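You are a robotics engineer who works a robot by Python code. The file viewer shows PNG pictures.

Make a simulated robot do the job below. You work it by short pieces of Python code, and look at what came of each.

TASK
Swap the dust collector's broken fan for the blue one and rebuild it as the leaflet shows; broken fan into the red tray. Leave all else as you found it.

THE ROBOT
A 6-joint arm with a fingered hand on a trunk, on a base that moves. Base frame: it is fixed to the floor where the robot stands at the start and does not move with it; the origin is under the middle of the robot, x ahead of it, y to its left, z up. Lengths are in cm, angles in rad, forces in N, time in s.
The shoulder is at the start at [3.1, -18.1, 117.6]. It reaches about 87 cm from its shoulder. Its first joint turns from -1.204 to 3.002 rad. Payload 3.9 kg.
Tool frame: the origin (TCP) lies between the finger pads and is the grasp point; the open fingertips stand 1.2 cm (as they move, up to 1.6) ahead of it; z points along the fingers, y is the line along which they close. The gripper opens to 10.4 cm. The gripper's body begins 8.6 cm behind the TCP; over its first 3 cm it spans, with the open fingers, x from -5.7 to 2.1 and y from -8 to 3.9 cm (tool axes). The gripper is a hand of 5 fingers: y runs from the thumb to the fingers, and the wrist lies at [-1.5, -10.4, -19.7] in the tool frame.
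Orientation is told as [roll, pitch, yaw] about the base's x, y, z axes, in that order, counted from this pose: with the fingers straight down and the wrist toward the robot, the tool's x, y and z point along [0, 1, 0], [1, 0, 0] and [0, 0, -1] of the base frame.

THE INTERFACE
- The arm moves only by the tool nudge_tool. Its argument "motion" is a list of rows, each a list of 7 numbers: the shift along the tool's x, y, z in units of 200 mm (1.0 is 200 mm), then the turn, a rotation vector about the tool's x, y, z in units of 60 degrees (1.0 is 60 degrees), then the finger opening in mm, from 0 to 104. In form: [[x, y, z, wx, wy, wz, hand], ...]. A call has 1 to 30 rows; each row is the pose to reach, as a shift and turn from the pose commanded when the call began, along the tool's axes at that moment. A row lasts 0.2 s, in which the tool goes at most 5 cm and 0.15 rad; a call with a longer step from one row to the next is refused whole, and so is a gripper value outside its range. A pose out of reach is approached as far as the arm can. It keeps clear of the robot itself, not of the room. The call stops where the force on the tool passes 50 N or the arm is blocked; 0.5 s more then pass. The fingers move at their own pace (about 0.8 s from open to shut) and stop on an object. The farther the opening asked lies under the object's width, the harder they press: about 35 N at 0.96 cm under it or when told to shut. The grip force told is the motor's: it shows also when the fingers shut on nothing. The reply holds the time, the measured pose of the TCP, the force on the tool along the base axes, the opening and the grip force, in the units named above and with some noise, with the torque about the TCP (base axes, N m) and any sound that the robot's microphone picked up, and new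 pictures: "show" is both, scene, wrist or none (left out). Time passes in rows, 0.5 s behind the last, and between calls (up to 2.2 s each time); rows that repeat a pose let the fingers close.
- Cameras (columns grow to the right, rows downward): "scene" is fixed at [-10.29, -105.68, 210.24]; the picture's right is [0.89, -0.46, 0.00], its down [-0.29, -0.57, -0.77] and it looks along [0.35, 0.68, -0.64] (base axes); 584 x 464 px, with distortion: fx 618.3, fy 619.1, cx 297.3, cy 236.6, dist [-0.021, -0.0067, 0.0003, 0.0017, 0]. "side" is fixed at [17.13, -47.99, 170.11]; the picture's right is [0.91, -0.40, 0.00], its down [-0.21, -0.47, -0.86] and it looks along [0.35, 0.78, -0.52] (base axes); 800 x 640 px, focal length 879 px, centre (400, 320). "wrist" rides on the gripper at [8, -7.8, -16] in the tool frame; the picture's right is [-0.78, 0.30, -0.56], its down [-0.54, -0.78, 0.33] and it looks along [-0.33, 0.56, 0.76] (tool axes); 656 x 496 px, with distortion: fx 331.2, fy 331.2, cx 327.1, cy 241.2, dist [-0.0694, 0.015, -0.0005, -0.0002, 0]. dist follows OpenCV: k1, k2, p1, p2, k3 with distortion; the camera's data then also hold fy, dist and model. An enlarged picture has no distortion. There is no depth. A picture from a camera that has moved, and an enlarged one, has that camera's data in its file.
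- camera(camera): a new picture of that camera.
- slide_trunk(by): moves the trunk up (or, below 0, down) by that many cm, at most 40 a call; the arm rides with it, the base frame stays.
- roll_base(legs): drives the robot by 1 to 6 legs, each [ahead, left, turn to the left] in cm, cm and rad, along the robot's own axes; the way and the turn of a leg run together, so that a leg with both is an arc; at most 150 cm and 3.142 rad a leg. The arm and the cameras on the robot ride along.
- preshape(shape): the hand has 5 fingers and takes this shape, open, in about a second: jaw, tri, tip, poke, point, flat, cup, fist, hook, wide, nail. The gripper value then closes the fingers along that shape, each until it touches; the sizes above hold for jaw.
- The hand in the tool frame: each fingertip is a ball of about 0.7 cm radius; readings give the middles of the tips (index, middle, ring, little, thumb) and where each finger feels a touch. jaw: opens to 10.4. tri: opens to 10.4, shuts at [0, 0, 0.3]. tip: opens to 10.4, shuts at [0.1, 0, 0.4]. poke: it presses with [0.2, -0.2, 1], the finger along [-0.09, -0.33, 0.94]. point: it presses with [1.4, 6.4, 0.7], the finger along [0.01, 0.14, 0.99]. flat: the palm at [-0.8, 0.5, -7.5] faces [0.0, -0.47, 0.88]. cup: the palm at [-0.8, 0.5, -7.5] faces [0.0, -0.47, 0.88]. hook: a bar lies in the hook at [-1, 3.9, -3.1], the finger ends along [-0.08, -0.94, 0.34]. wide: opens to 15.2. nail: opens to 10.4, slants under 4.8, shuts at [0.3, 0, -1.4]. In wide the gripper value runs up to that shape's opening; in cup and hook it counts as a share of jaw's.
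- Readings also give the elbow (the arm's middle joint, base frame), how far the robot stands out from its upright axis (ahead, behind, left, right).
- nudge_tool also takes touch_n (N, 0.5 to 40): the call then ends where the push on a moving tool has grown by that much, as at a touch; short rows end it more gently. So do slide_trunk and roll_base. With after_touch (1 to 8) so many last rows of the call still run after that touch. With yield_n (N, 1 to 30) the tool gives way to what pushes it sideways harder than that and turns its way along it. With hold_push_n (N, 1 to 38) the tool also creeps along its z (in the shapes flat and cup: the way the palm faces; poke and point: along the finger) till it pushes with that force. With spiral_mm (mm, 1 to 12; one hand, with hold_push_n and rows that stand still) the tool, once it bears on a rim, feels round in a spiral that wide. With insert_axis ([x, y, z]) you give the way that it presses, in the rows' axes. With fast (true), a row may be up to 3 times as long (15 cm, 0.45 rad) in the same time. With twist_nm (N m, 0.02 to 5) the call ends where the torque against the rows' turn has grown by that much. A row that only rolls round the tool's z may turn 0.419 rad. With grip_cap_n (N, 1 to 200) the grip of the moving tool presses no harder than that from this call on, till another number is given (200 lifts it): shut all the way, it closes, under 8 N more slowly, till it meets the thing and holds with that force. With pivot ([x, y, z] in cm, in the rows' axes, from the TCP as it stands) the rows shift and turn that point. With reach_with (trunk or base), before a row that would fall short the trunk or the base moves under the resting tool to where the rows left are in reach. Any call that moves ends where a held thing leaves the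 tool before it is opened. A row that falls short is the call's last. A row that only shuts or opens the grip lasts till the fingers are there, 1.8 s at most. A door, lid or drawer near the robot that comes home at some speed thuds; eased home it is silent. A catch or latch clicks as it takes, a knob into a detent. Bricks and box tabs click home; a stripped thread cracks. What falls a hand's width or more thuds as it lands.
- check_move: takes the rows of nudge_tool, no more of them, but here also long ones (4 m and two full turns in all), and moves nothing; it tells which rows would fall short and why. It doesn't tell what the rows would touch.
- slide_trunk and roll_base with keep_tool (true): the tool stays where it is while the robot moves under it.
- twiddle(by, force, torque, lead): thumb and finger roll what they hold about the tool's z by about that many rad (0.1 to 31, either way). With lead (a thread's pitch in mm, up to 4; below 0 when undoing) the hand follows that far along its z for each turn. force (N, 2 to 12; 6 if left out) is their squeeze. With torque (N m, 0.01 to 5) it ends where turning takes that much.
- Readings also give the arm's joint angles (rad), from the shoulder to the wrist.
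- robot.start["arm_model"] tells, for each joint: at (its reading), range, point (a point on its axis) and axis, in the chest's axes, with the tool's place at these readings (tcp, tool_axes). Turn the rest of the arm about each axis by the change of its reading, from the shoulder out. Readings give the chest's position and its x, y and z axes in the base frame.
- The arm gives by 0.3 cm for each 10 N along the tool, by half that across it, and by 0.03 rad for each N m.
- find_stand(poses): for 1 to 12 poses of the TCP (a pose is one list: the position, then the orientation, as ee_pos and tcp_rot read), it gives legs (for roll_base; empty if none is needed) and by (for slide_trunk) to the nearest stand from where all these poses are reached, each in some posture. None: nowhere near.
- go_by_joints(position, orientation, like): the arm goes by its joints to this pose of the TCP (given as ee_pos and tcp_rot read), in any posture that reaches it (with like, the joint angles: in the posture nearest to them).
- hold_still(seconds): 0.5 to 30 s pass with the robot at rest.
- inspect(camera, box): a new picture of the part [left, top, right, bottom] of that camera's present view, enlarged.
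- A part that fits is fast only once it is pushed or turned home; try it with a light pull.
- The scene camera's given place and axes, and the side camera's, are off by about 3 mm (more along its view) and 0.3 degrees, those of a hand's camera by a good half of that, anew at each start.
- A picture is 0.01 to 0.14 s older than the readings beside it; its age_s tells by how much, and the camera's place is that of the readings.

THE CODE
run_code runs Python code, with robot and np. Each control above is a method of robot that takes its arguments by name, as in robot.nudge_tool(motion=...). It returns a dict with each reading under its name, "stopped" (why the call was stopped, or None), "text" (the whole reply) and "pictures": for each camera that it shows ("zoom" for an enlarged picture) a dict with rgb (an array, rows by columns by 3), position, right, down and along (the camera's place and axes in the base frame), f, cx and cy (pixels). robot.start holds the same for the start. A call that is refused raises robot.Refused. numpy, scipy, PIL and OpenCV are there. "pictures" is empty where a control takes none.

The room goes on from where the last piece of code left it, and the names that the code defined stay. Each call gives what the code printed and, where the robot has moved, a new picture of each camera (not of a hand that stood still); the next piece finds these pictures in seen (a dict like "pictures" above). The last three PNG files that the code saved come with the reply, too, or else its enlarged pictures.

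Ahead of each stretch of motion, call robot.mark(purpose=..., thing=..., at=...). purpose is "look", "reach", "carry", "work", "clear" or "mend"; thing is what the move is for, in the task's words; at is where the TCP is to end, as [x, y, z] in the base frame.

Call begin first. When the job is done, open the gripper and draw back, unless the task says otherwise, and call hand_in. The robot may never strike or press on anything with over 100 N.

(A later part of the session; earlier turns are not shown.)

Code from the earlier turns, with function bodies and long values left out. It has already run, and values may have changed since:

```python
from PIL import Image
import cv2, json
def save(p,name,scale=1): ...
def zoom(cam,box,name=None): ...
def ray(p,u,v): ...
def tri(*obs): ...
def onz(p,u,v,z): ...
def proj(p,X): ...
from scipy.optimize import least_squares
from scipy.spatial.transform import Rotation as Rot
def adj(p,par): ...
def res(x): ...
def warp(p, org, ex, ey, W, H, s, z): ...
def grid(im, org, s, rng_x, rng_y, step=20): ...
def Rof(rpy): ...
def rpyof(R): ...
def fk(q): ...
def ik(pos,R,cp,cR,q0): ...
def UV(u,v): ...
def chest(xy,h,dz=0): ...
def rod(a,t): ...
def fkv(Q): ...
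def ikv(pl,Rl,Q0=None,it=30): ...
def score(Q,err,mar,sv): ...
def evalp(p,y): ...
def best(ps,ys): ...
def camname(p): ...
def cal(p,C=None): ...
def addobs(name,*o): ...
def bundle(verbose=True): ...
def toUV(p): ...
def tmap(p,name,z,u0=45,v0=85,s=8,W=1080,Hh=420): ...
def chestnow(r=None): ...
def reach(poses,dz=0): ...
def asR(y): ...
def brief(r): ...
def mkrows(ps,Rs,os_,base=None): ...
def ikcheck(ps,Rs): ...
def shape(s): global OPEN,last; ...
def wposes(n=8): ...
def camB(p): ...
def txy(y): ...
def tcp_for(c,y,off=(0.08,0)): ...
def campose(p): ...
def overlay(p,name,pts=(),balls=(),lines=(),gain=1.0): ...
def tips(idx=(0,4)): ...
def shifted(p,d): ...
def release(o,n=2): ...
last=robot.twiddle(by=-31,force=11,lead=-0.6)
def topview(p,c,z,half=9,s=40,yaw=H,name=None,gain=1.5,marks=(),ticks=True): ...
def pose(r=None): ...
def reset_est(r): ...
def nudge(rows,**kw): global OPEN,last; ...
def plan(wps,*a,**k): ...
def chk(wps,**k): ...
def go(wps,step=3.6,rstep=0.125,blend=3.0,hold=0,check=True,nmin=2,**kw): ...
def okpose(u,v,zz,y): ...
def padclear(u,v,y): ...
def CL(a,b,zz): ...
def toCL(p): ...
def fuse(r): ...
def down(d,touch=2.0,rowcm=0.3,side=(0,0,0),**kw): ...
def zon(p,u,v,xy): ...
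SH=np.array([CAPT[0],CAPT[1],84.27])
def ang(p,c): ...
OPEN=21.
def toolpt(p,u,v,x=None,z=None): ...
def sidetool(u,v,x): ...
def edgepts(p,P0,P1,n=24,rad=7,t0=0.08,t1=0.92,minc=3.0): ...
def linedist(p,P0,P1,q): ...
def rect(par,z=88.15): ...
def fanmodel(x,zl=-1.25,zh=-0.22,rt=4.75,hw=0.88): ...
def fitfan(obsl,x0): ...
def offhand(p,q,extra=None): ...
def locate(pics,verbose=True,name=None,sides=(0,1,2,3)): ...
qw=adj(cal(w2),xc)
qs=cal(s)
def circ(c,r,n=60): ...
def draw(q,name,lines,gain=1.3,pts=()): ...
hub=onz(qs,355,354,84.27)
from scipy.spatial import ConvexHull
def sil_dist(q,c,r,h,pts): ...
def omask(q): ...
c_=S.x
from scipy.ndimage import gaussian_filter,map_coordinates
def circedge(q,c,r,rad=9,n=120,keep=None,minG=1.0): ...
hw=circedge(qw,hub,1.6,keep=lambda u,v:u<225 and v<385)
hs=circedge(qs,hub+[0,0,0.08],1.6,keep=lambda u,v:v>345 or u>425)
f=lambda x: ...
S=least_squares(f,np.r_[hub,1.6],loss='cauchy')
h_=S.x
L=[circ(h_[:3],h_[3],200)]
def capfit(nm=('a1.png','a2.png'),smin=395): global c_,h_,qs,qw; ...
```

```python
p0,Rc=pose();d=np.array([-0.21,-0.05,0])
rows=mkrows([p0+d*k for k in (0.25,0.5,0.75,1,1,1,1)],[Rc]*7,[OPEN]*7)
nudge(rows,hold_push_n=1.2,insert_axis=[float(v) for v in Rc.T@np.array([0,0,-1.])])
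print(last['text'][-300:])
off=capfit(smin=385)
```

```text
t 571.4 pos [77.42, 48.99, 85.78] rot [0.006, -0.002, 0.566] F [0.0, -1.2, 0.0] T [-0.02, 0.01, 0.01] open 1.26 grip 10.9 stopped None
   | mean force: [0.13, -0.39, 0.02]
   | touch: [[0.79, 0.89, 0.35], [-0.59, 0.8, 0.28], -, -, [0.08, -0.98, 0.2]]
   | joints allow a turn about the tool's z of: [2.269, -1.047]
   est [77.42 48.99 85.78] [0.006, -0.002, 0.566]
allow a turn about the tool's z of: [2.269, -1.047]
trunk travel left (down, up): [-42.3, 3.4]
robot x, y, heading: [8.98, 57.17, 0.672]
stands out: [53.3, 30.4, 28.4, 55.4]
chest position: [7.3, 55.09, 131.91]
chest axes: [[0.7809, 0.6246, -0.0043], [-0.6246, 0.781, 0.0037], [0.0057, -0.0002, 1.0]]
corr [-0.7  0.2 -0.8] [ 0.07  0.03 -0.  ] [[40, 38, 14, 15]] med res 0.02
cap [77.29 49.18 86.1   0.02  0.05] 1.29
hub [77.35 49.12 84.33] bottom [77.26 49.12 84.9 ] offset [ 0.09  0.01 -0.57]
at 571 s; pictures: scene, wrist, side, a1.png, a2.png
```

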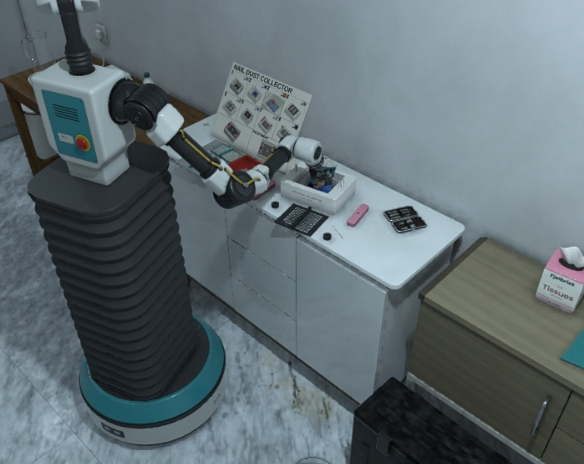

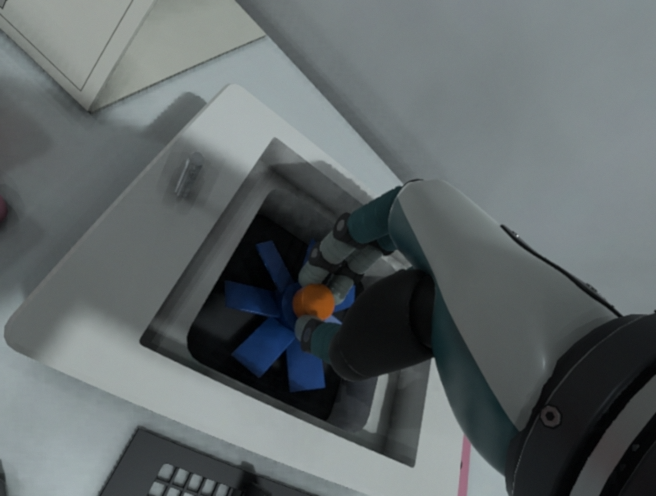

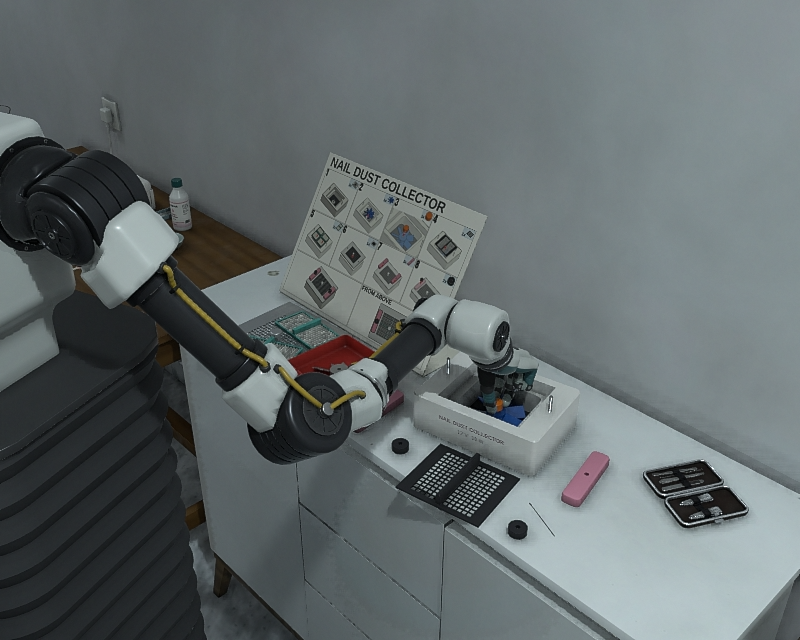

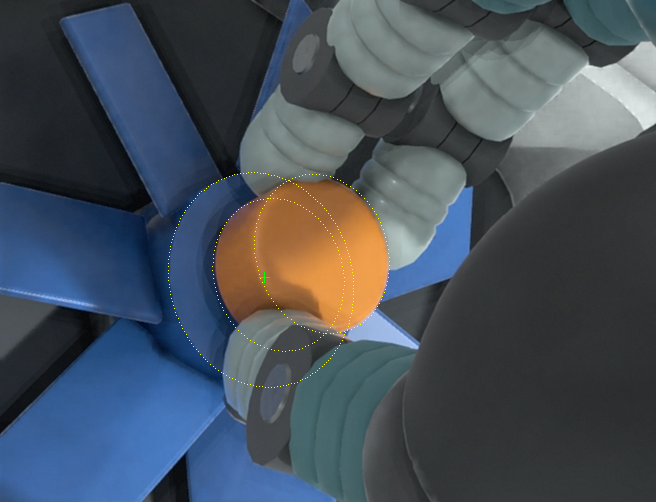

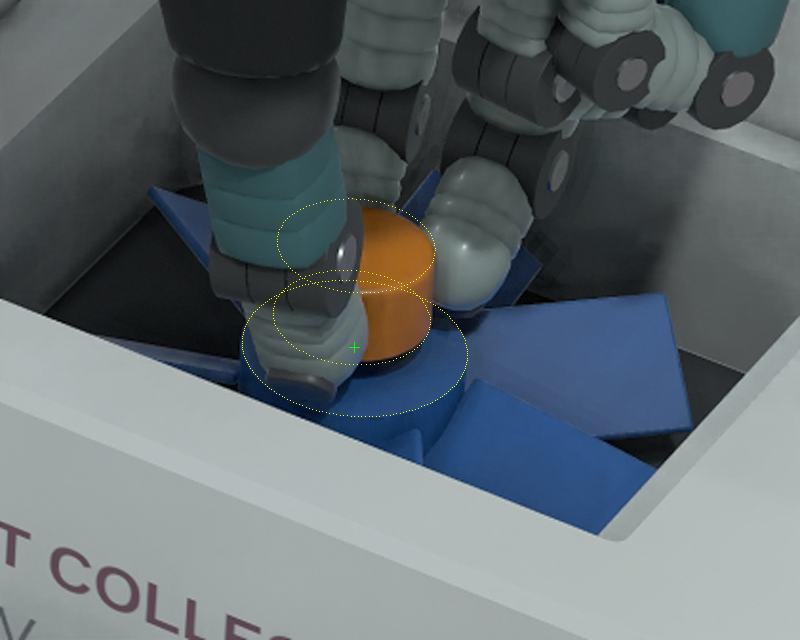

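```python
down(0.9,touch=9.0,rowcm=0.15)
print(last['text'])
off=capfit(smin=385)
```

```text
t 572.8 pos [77.26, 49.16, 85.31] rot [0.002, -0.006, 0.567] F [1.1, -1.8, 8.6] T [0.11, -0.07, 0.02] open 1.26 grip 16.2 stopped None
   | touch: [[0.64, 1.09, 0.72], [-0.64, 0.86, 0.24], -, -, [0.01, -0.98, 0.15]]
   | joints allow a turn about the tool's z of: [2.094, -1.047]
   est [77.29 49.13 85.22] [0.003, -0.005, 0.567]
t: 572.8
ee_pos: [77.26, 49.16, 85.31]
tcp_rot: [0.002, -0.006, 0.567]
wrist_force: [1.1, -1.8, 8.6]
wrist_torque: [0.11, -0.07, 0.02]
opening: 1.26
grip_force: 16.2
shape: tri
fingertips: [[0.82, 1.29, 0.38], [-0.87, 1.23, 0.31], [-2.45, -0.44, -6.43], [-3.72, -0.45, -7.08], [-0.12, -1.31, 0.31]]
touch: [[0.64, 1.09, 0.72], [-0.64, 0.86, 0.24], -, -, [0.01, -0.98, 0.15]]
joint angles: [0.15, 0.656, 0.0, 1.426, 0.634, -0.949, 0.023]
elbow: [39.26, 32.02, 106.82]
joints allow a turn about the tool's z of: [2.094, -1.047]
trunk travel left (down, up): [-42.3, 3.4]
robot x, y, heading: [8.98, 57.17, 0.672]
stands out: [53.2, 30.4, 28.4, 55.3]
chest position: [7.16, 54.97, 132.01]
chest axes: [[0.781, 0.6246, -0.0035], [-0.6246, 0.781, 0.0032], [0.0048, -0.0003, 1.0]]
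corr [-0.1 -0.  -1.9] [0.04 0.01 0.15] [[40, 36, 12, 15]] med res 0.07
cap [77.25 49.16 85.73  0.01  0.08] 1.46
hub [77.33 49.1  84.36] bottom [77.24 49.07 84.53] offset [ 0.1   0.03 -0.18]
at 573 s; pictures: scene, wrist, side, a1.png, a2.png
```

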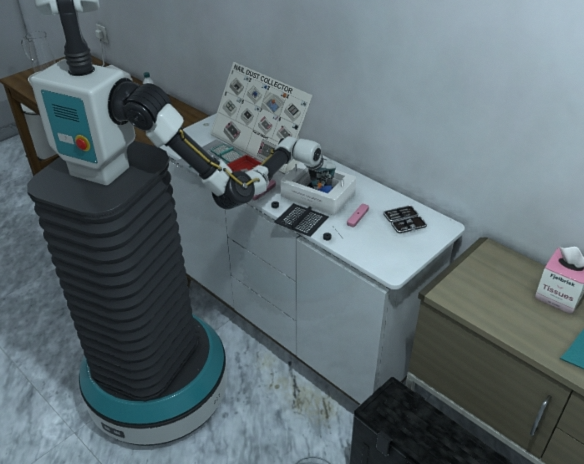

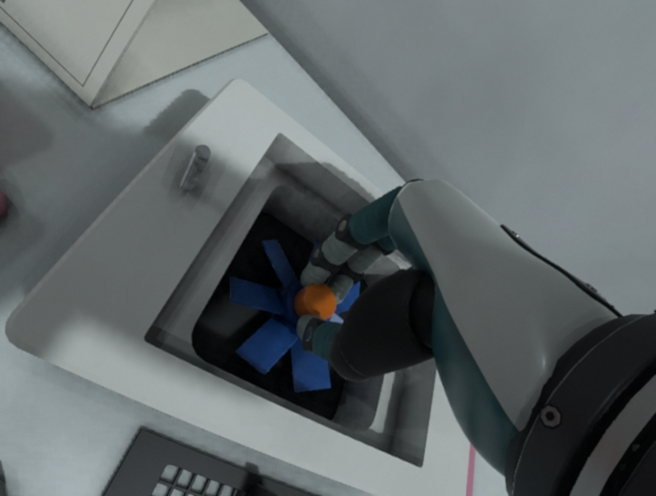

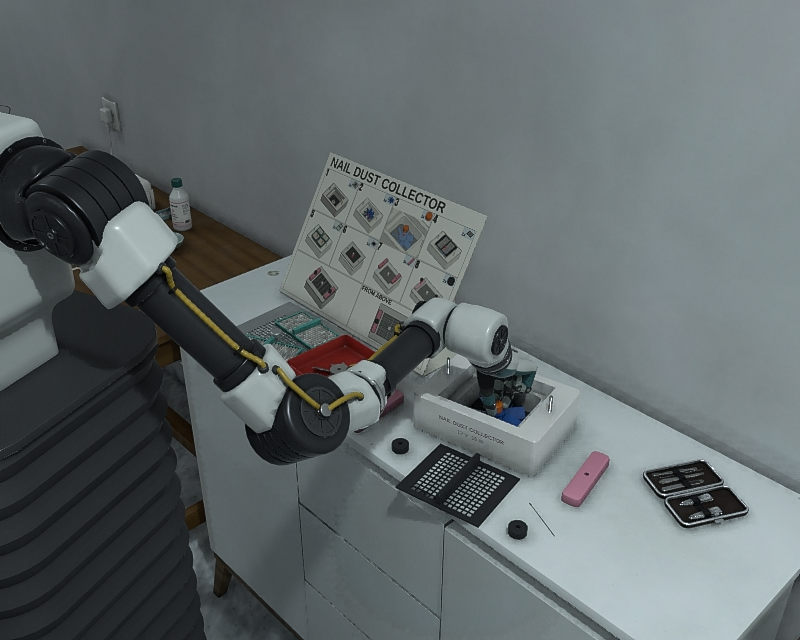

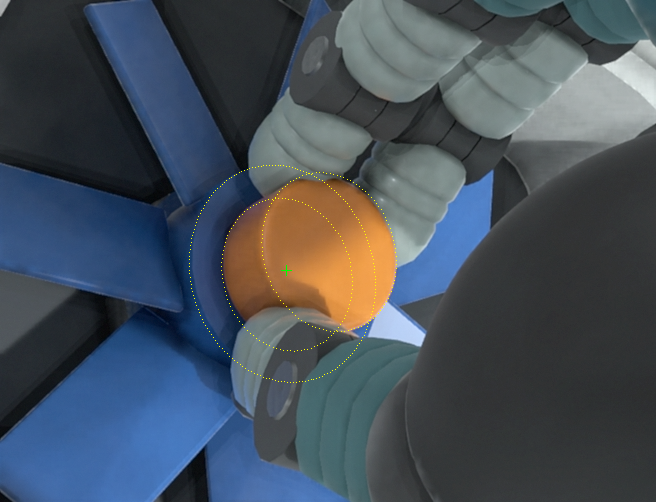

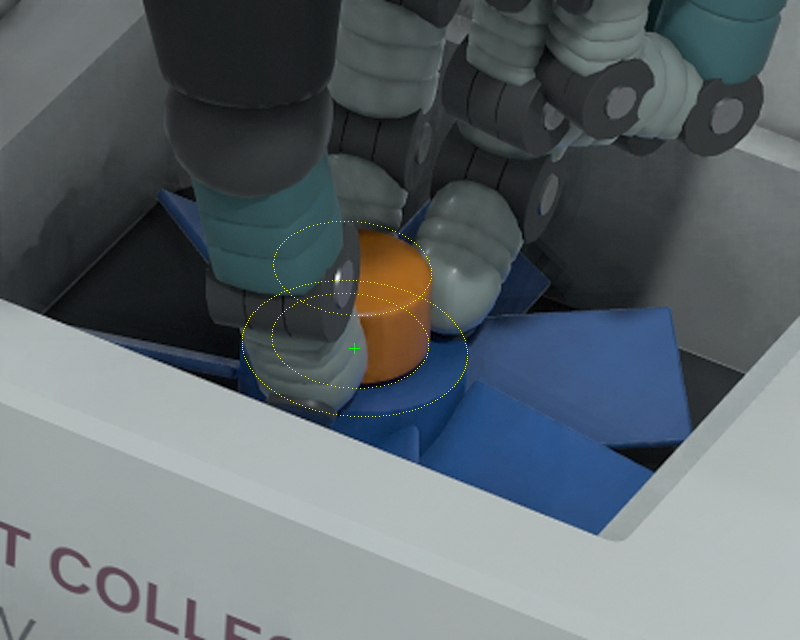

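```python
import os,glob,time
fs=sorted(glob.glob('*.png'),key=os.path.getmtime)
print([f for f in fs])
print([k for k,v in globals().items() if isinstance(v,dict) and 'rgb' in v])
```

```text
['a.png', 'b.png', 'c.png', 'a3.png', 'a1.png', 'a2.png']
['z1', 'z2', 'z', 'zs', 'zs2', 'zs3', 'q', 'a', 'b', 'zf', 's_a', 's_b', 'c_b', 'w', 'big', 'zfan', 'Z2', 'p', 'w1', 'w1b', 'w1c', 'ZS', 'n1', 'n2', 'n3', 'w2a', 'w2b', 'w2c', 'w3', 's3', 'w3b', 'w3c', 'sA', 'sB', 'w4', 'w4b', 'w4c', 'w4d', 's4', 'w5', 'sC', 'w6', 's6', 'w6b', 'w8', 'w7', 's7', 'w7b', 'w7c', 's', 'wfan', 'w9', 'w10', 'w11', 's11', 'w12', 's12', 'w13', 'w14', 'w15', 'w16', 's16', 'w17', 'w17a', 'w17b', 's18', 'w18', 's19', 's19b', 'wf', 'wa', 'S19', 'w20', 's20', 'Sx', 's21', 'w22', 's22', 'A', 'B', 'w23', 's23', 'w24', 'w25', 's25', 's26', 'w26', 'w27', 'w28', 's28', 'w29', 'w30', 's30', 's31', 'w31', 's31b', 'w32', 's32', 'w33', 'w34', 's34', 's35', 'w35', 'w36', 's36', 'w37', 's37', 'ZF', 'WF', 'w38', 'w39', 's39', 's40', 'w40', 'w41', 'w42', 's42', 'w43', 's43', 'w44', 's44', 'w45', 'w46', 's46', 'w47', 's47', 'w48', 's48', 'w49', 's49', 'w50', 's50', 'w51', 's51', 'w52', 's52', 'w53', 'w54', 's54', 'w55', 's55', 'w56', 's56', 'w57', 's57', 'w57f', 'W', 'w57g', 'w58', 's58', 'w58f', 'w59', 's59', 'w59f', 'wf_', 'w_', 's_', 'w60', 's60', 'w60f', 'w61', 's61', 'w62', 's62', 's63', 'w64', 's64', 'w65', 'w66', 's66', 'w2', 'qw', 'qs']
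at 573 s; pictures: none, as the robot has not moved
```

```python
def warp_to(q,ref):
    # same fixed camera: resample q in ref's pixel frame
    h,w_=np.asarray(ref['rgb']).shape[:2]
    uu,vv=np.meshgrid(np.arange(w_),np.arange(h))
    k=q['f']/ref['f']
    return cv2.remap(np.asarray(q['rgb']).astype(np.uint8),(q['cx']+(uu-ref['cx'])*k).astype(np.float32),(q['cy']+(vv-ref['cy'])*k).astype(np.float32),cv2.INTER_CUBIC)
s=zoom('side',[465,380,535,436])
names=['s34','s35','s36','s37','ZF','s39','s40']
ims=[]
for n in names:
    q=globals()[n];print(n,round(q['f']),np.round(q['position'],1))
    ims.append(warp_to(q,s)[180:460,200:520])
ims.append(np.asarray(s['rgb']).astype(np.uint8)[180:460,200:520])
im=np.vstack([np.hstack(ims[:4]),np.hstack(ims[4:])])
im=(255*(im/255.)**(1/1.3)).astype(np.uint8);Image.fromarray(im).save('a1.png')
```

```text
s34 4396 [ 17.1 -48.  170.1]
s35 2962 [ 17.1 -48.  170.1]
s36 10048 [ 17.1 -48.  170.1]
s37 5923 [ 17.1 -48.  170.1]
ZF 8038 [ 17.2 -48.2 170.3]
s39 3908 [ 17.1 -48.  170.1]
s40 10048 [ 17.1 -48.  170.1]
at 573 s; pictures: a1.png
```

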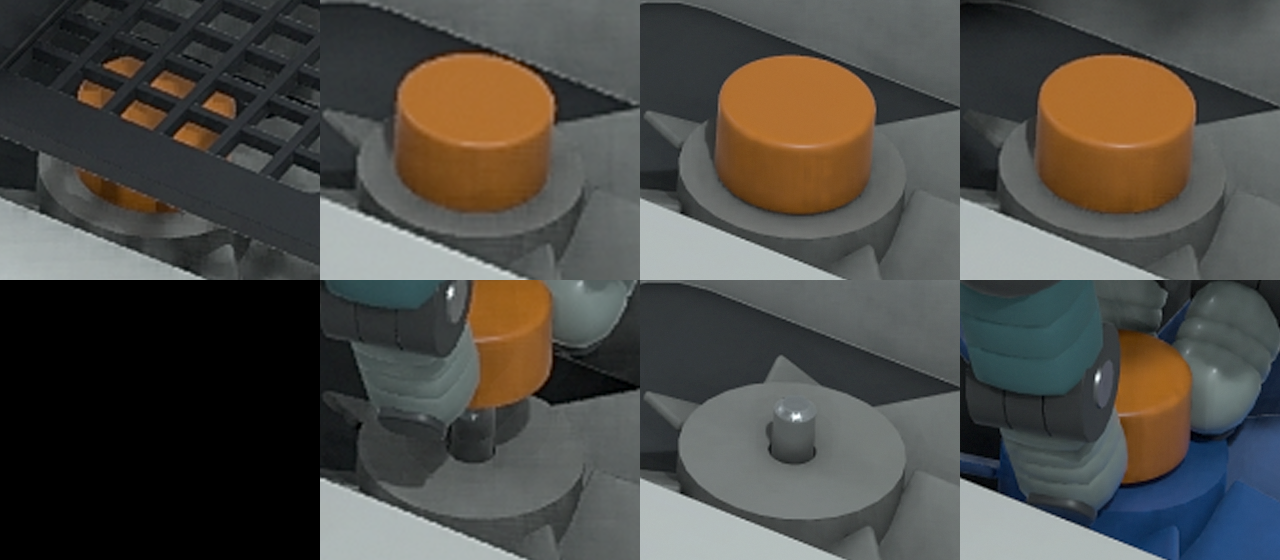

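```python
robot.mark(purpose='work',thing='orange cap',at=[77.3,49.1,85.5])
p0,Rc=pose()
up=lambda h:p0+[0,0,h]
rows=mkrows([up(0.2),up(0.3),up(0.55),up(0.75),up(0.75)],[Rc]*5,[22,22,22,22,22])
nudge(rows);reset_est(last)
w2=zoom('wrist',[250,240,390,360],'a2.png')
s=zoom('side',[465,380,535,436],'a3.png')
```

```text
t 574.3 pos [77.23, 48.98, 85.66] rot [0.006, -0.002, 0.565] F [-0.4, -0.4, -0.1] T [0.0, -0.01, 0.04] open 2.28 grip 0.1 stopped None
   | joints allow a turn about the tool's z of: [2.269, -1.047]
   est [77.25 49.03 85.76] [0.005, -0.003, 0.566]
at 574 s; pictures: scene, wrist, side, a2.png, a3.png
```

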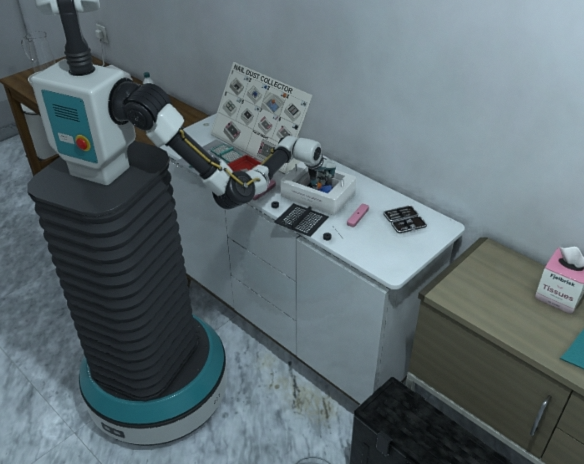

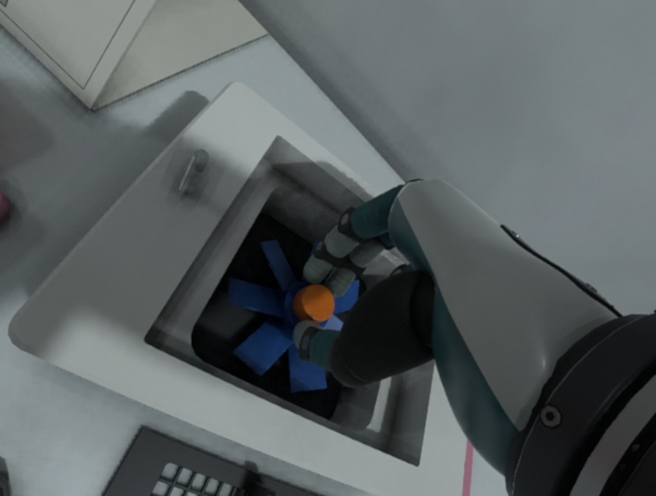

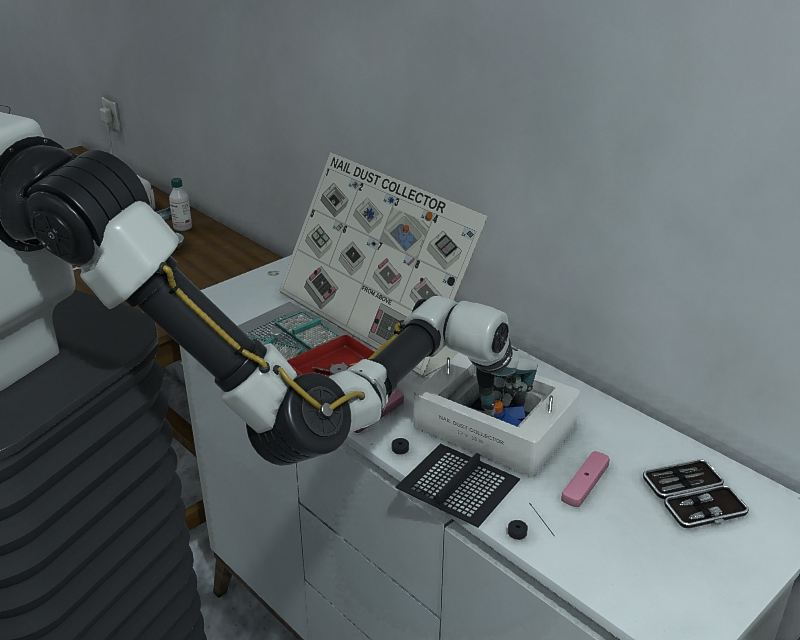

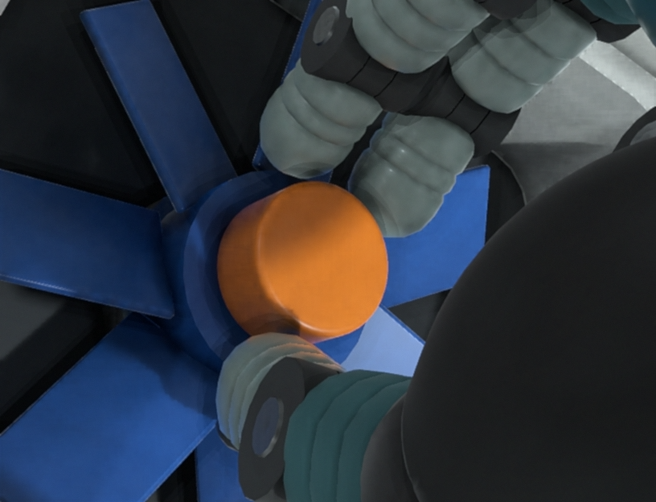

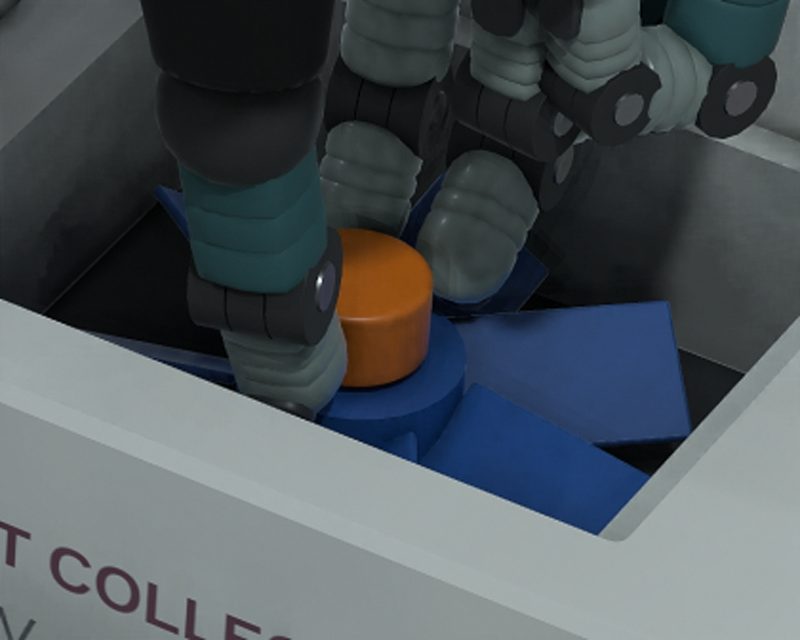

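```python
p0,Rc=pose()
nudge(mkrows([p0]*2,[Rc]*2,[3,3]),grip_cap_n=22)
down(0.8,touch=12.0,rowcm=0.12)
print(last['text'])
w2=zoom('wrist',[250,240,390,360],'a2.png')
s=zoom('side',[465,380,535,436],'a3.png')
```

```text
t 575.6 pos [77.27, 48.98, 85.66] rot [0.004, -0.001, 0.565] F [0.8, -3.1, 0.4] T [0.0, -0.02, 0.0] open 1.47 grip 22.1 stopped None
   | mean force: [0.2, -0.7, 0.04]
   | touch: [[0.8, 0.98, 0.23], [-0.56, 0.9, 0.39], -, -, [0.04, -0.85, 0.19]]
   | joints allow a turn about the tool's z of: [2.269, -1.047]
   est [77.23 48.98 85.66] [0.006, -0.002, 0.565]
t 577.1 pos [77.39, 49.08, 85.33] rot [0.003, -0.008, 0.566] F [-0.2, -3.0, 7.6] T [0.07, -0.05, 0.04] open 1.38 grip 21.5 stopped None
   | touch: [[0.66, 1.15, 0.48], [-0.57, 0.88, 0.15], -, -, [0.11, -0.9, 0.21]]
   | joints allow a turn about the tool's z of: [2.094, -1.047]
   est [77.36 49.06 85.24] [0.004, -0.006, 0.566]
t: 577.1
ee_pos: [77.39, 49.08, 85.33]
tcp_rot: [0.003, -0.008, 0.566]
wrist_force: [-0.2, -3.0, 7.6]
wrist_torque: [0.07, -0.05, 0.04]
opening: 1.38
grip_force: 21.5
shape: tri
fingertips: [[0.81, 1.42, 0.43], [-0.95, 1.26, 0.31], [-2.51, -0.54, -6.46], [-3.68, -0.46, -7.07], [-0.03, -1.39, 0.13]]
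touch: [[0.66, 1.15, 0.48], [-0.57, 0.88, 0.15], -, -, [0.11, -0.9, 0.21]]
joint angles: [0.15, 0.656, 0.0, 1.424, 0.635, -0.948, 0.023]
elbow: [39.38, 32.21, 106.64]
joints allow a turn about the tool's z of: [2.094, -1.047]
trunk travel left (down, up): [-42.3, 3.4]
robot x, y, heading: [8.98, 57.17, 0.67]
stands out: [53.2, 30.4, 28.4, 55.4]
chest position: [7.08, 54.92, 132.06]
chest axes: [[0.781, 0.6245, -0.0035], [-0.6245, 0.781, 0.0034], [0.0049, -0.0005, 1.0]]
at 577 s; pictures: scene, wrist, side, a2.png, a3.png
```

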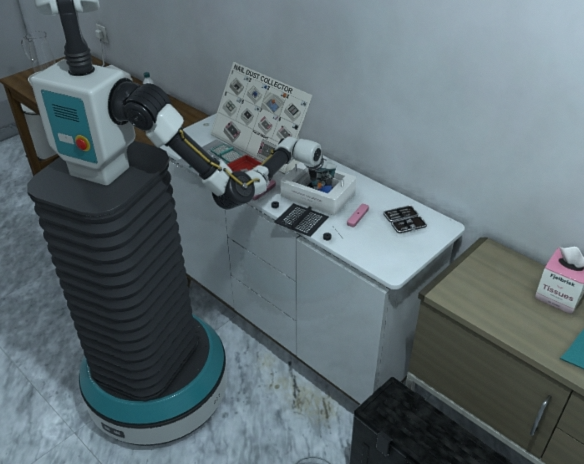

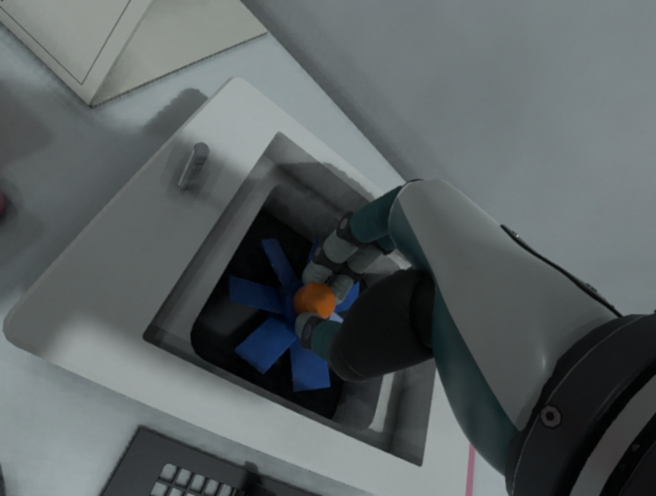

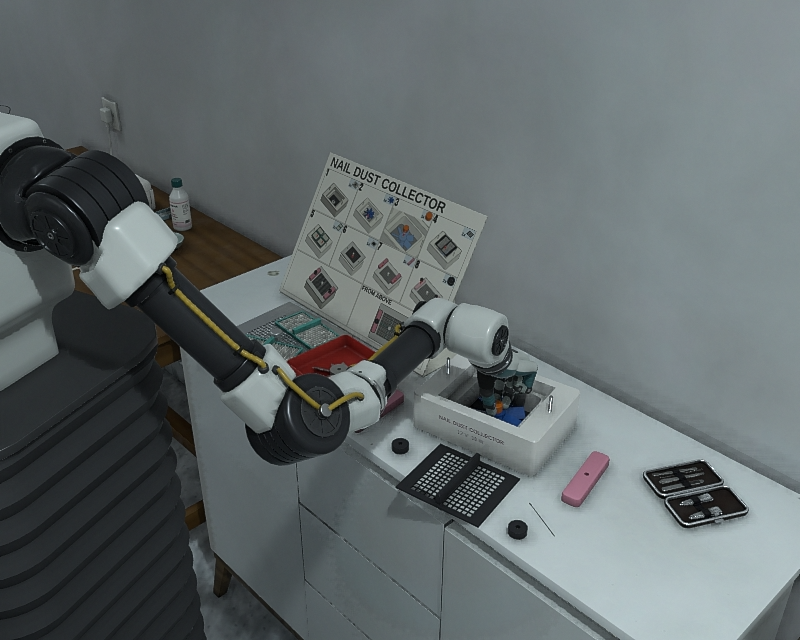

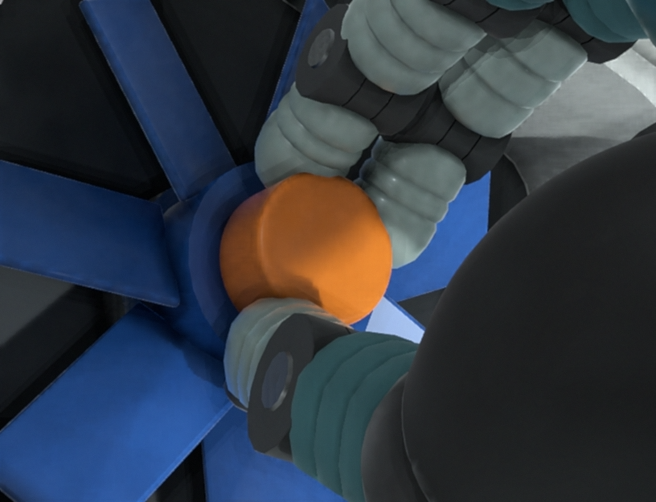

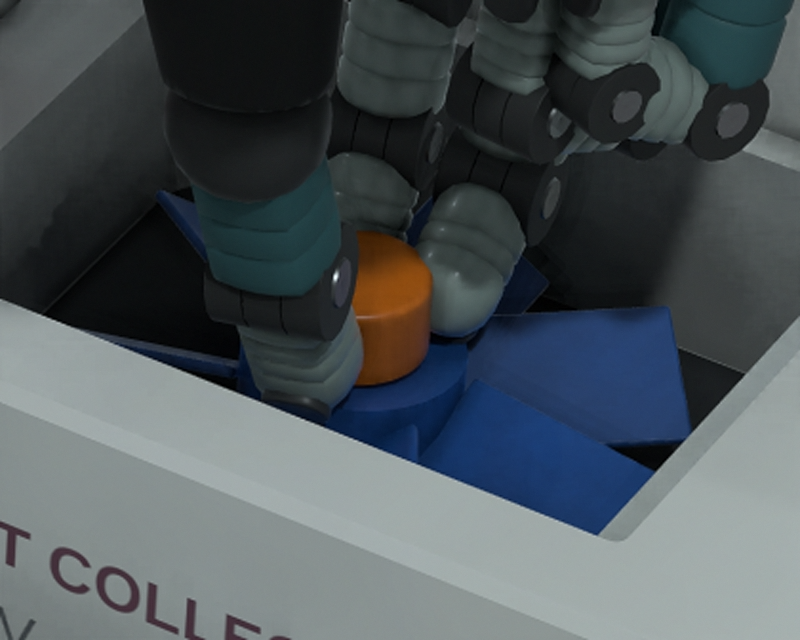

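```python
p0,Rc=pose();ax,ay=txy(0.566)
up=lambda h,s=0:p0+[0,0,h]-s*ay
rows=mkrows([up(0.3),up(0.5),up(1.2,0.1),up(2.0,0.2),up(2.3,0.25),up(2.3,0.25),up(2.3,0.25)],[Rc]*7,[20,20,20,20,10,0,0])
nudge(rows,grip_cap_n=22);reset_est(last)
print(last['fingertips'])
w2=zoom('wrist',[250,240,390,360],'a2.png')
s=zoom('side',[465,380,535,436],'a3.png')
```

```text
t 579.3 pos [77.19, 48.9, 87.16] rot [0.006, -0.002, 0.565] F [-0.5, 0.0, -0.1] T [0.01, -0.02, 0.02] open 1.52 grip 18.1 stopped None
   | mean force: [-0.29, -0.49, 0.14]
   | touch: [[0.67, 1.19, 0.35], [-0.63, 0.91, 0.31], -, -, [0.12, -0.81, 0.15]]
   | joints allow a turn about the tool's z of: [2.269, -1.222]
   est [77.18 48.91 87.28] [0.005, -0.004, 0.565]
[[0.97, 1.63, 0.41], [-0.95, 1.26, 0.31], [-2.55, -0.6, -6.21], [-3.6, -0.7, -6.71], [0.05, -1.32, 0.15]]
at 579 s; pictures: scene, wrist, side, a2.png, a3.png
```

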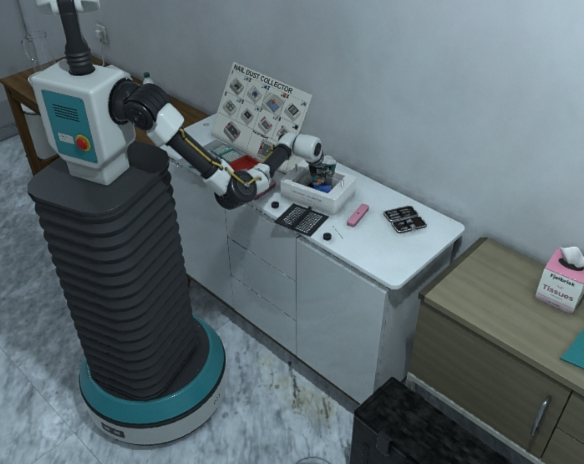

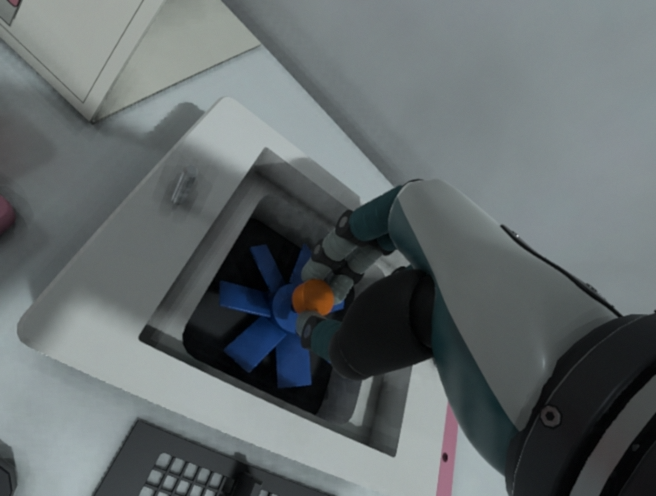

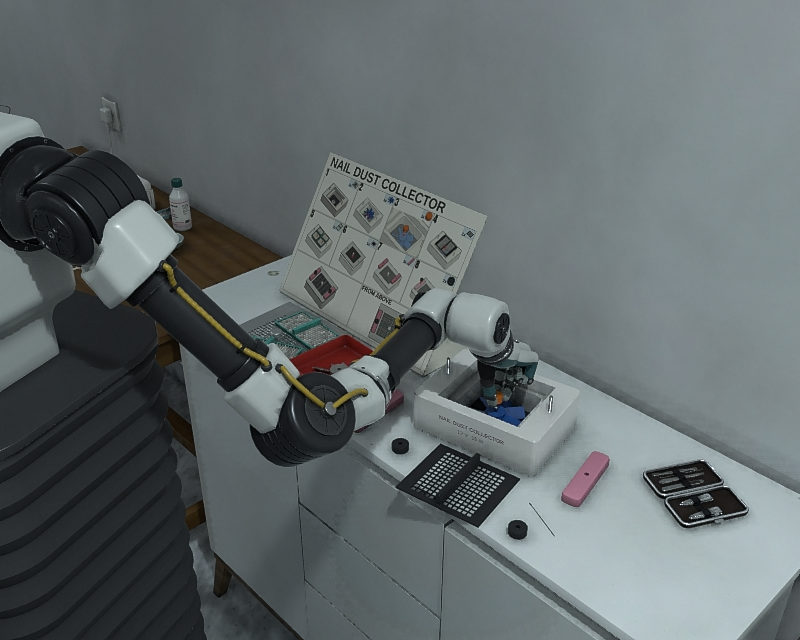

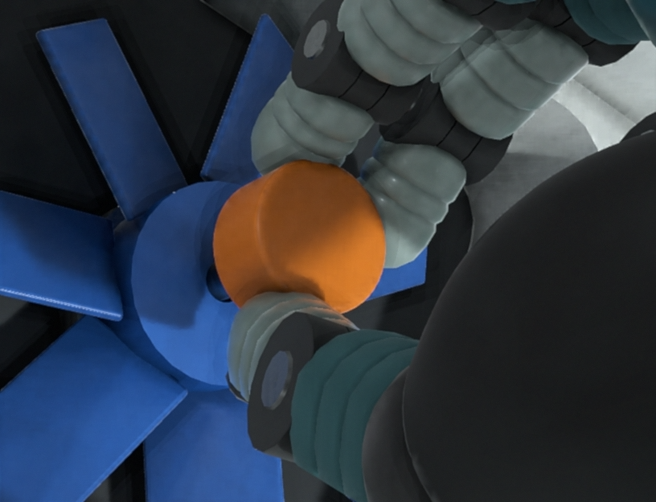

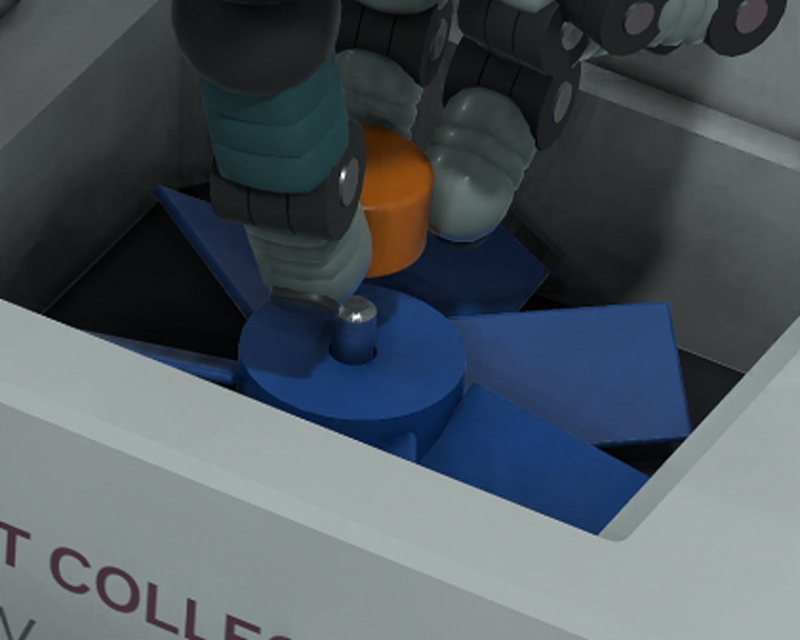

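```python
def capfit2(nm=('a1.png','a2.png'),smin=375,vcut=285):
    global qw,qs,c_
    w=zoom('wrist',[110,110,450,470]);xc=locate([w])
    w2=zoom('wrist',[250,240,390,360]);s=zoom('side',[465,380,535,436])
    qw=adj(cal(w2),xc);qs=cal(s)
    ew=omask(qw);es=omask(qs)
    ew=ew[~((ew[:,1]>vcut)&(ew[:,0]<345)&(ew[:,0]>238))];es=es[es[:,0]>smin]
    def sd(q,x,pts):
        r=1.08;h=1.2;e=0.13
        rings=[(0,r-e),(e*.3,r-e*.3),(e,r),(h-e,r),(h-e*.3,r-e*.3),(h,r-e)]
        Rr=Rot.from_rotvec([-x[4],x[3],0]).as_matrix()
        P=np.array([proj(q,x[:3]+Rr@(X_-[0,0,dz])) for dz,rr in rings for X_ in circ([0,0,0],rr,49)[:-1]])
        Hh=ConvexHull(P);return (np.array(pts)@Hh.equations[:,:2].T+Hh.equations[:,2]).max(1)
    f=lambda x:np.r_[sd(qw,x,ew)+0.5,sd(qs,x,es)+0.5,x[3:]/0.05]
    p0=pose()[0]
    S=least_squares(f,np.r_[p0+[-0.1,0,0.2],0,0],loss='soft_l1');c_=S.x;print('cap',c_.round(3),np.abs(S.fun).mean().round(2))
    bot=c_[:3]-1.2*np.array([c_[3],c_[4],1])
    hw=circedge(qw,h_[:3],1.58,rad=6,keep=lambda u,v:u<215 and v<385)
    hs=circedge(qs,h_[:3],1.58,keep=lambda u,v:v>345 or u>425)
    f=lambda x:np.r_[sil_dist(qw,x[:3],1.58,1e-3,hw),sil_dist(qs,x[:3],1.58,1e-3,hs)]
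    S=least_squares(f,h_[:3],loss='cauchy');hh=S.x;print('hub',hh.round(3),'bottom',bot.round(3),'offset',(hh-bot).round(3))
    L=[circ(c_[:3],1.08,120),circ(bot,1.08,120),circ(hh,1.58,200)]
    draw(qw,nm[0],L,pts=[hh]);draw(qs,nm[1],L,pts=[hh])
    return hh-bot
off=capfit2()
```

```text
corr [ 0.   0.  -1.5] [-0.02  0.05  0.13] [[40, 37, 11, 15]] med res 0.02
cap [77.2  49.2  87.52  0.02 -0.02] 1.57
hub [77.3  49.08 84.33] bottom [77.17 49.22 86.32] offset [ 0.12 -0.14 -1.98]
at 579 s; pictures: a1.png, a2.png
```

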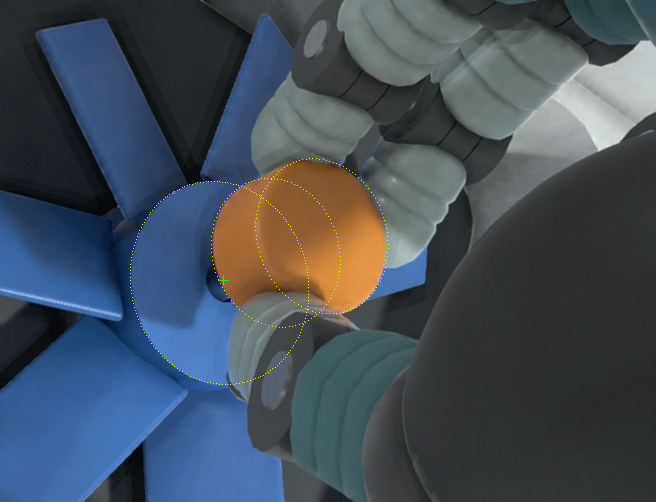

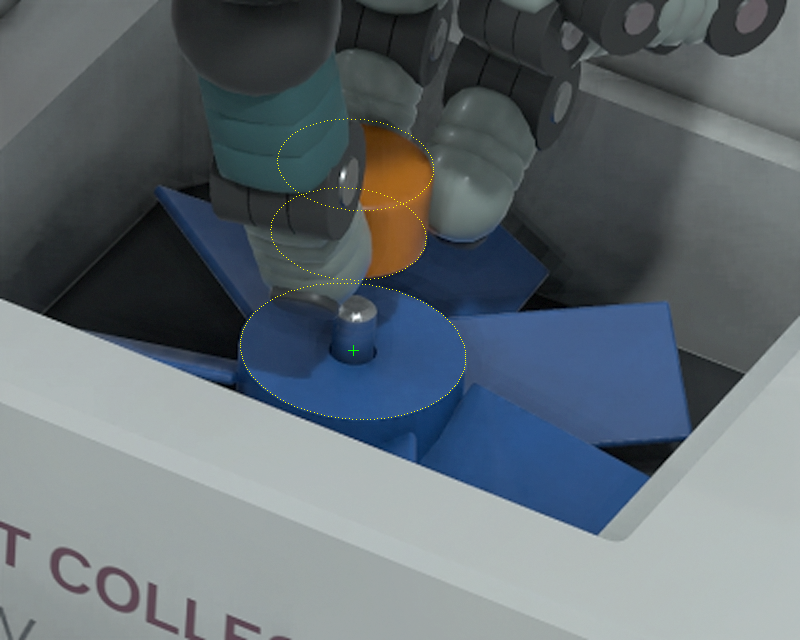

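```python
robot.mark(purpose='mend',thing='orange cap',at=[77.22,48.78,85.4])
down(1.75,touch=1.8,rowcm=0.18,side=(0.03,-0.14,0))
off=capfit2(smin=385)
```

```text
t 581.7 pos [77.16, 48.84, 85.92] rot [0.006, -0.002, 0.565] F [-1.0, -0.7, 0.1] T [0.01, -0.01, -0.02] open 1.43 grip 22.1 stopped stopped in row 10: the force on the tool changed by as much as was asked; the commanded pose now lies on the row's line, as far along as the tool got
   | touch: [[0.65, 1.16, 0.22], [-0.45, 0.85, 0.2], -, -, [0.13, -0.84, 0.06]]
   | joints allow a turn about the tool's z of: [2.269, -1.047]
   | stopped in row 10: the force on the tool changed by as much as was asked; the commanded pose now lies on the row's line, as far along as the tool got
   est [77.17 48.82 85.92] [0.006, -0.002, 0.565]
corr [ 0.   0.1 -2.5] [-0.01  0.14  0.11] [[40, 34, 13, 15]] med res 0.23
cap [77.1  49.16 86.37  0.01  0.04] 1.7
hub [77.29 49.08 84.34] bottom [77.09 49.11 85.17] offset [ 0.2  -0.03 -0.83]
at 582 s; pictures: scene, wrist, side, a1.png, a2.png
```

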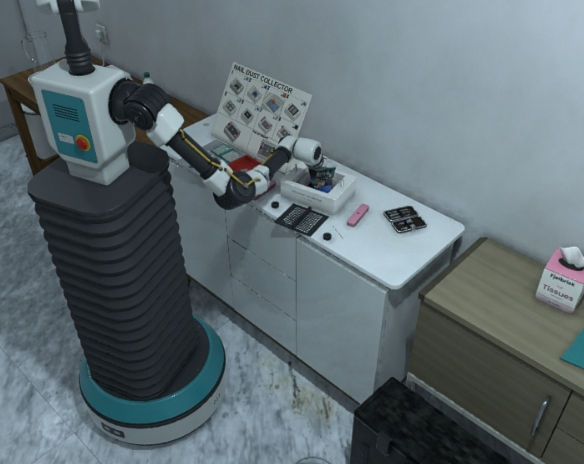

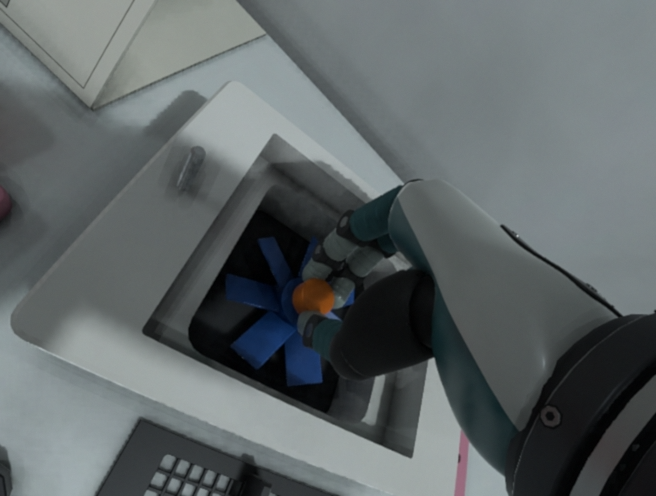

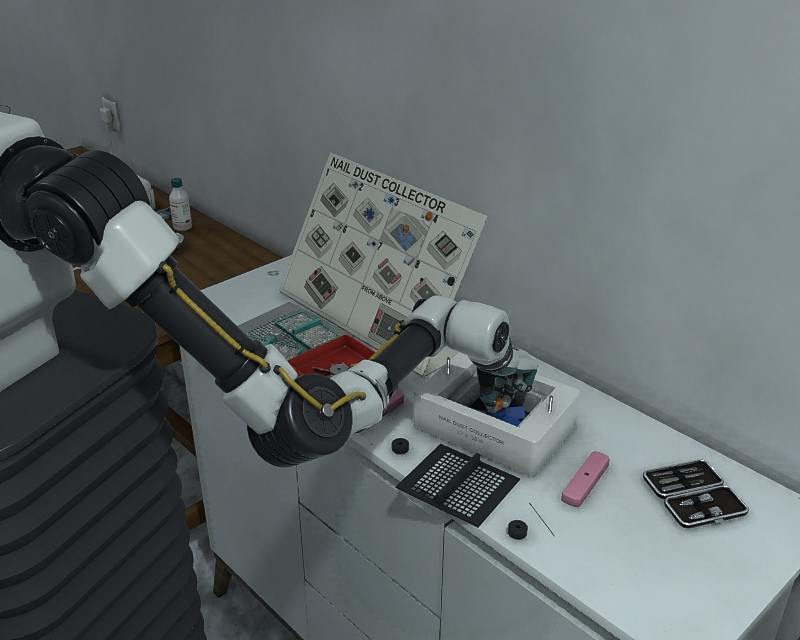

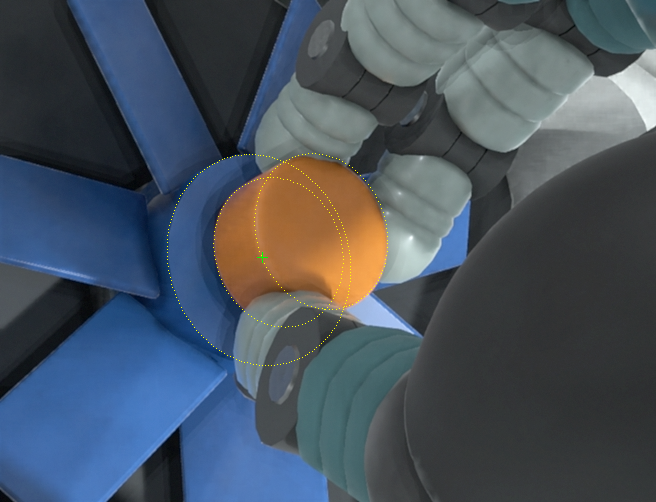

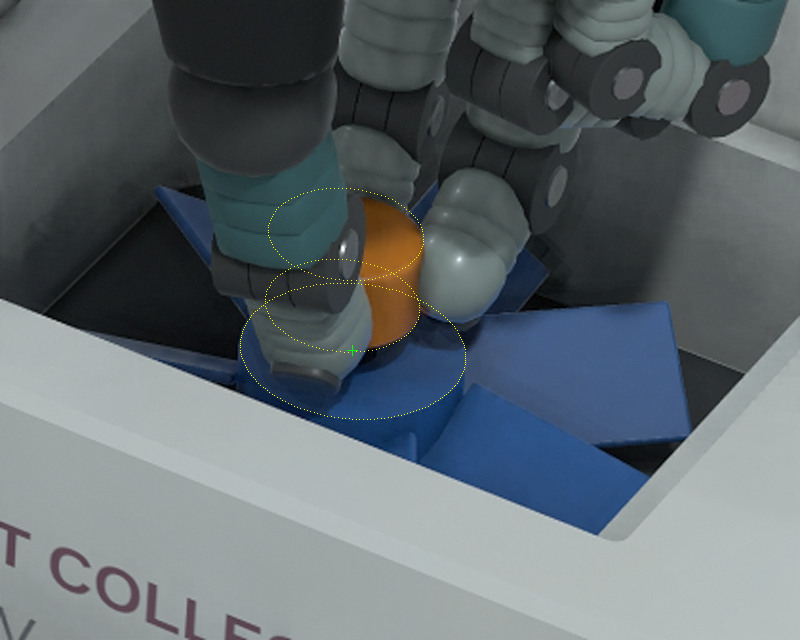

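```python
p0,Rc=pose();d=np.array([0.12,-0.03,0])
rows=mkrows([p0+d*k for k in (0.33,0.66,1,1,1,1,1)],[Rc]*7,[OPEN]*7)
nudge(rows,hold_push_n=1.3,insert_axis=[float(v) for v in Rc.T@np.array([0,0,-1.])],grip_cap_n=15)
off=capfit2(smin=385)
```

```text
t 583.2 pos [77.29, 48.86, 85.93] rot [0.006, 0.0, 0.565] F [0.3, -0.4, 0.8] T [0.0, -0.03, -0.01] open 1.46 grip 14.8 stopped None
   | mean force: [-0.3, 0.19, 1.69]
   | touch: [[0.73, 1.22, 0.31], [-0.35, 0.87, 0.29], -, -, [0.23, -0.81, 0.04]]
   | joints allow a turn about the tool's z of: [2.269, -1.047]
   est [77.29 48.86 85.93] [0.006, 0.0, 0.565]
corr [ 0.4 -0.3 -1.4] [0.01 0.1  0.23] [[40, 36, 13, 16]] med res 0.02
cap [77.17 49.22 86.34 -0.    0.04] 1.74
hub [77.29 49.08 84.34] bottom [77.18 49.17 85.14] offset [ 0.12 -0.09 -0.81]
at 583 s; pictures: scene, wrist, side, a1.png, a2.png
```

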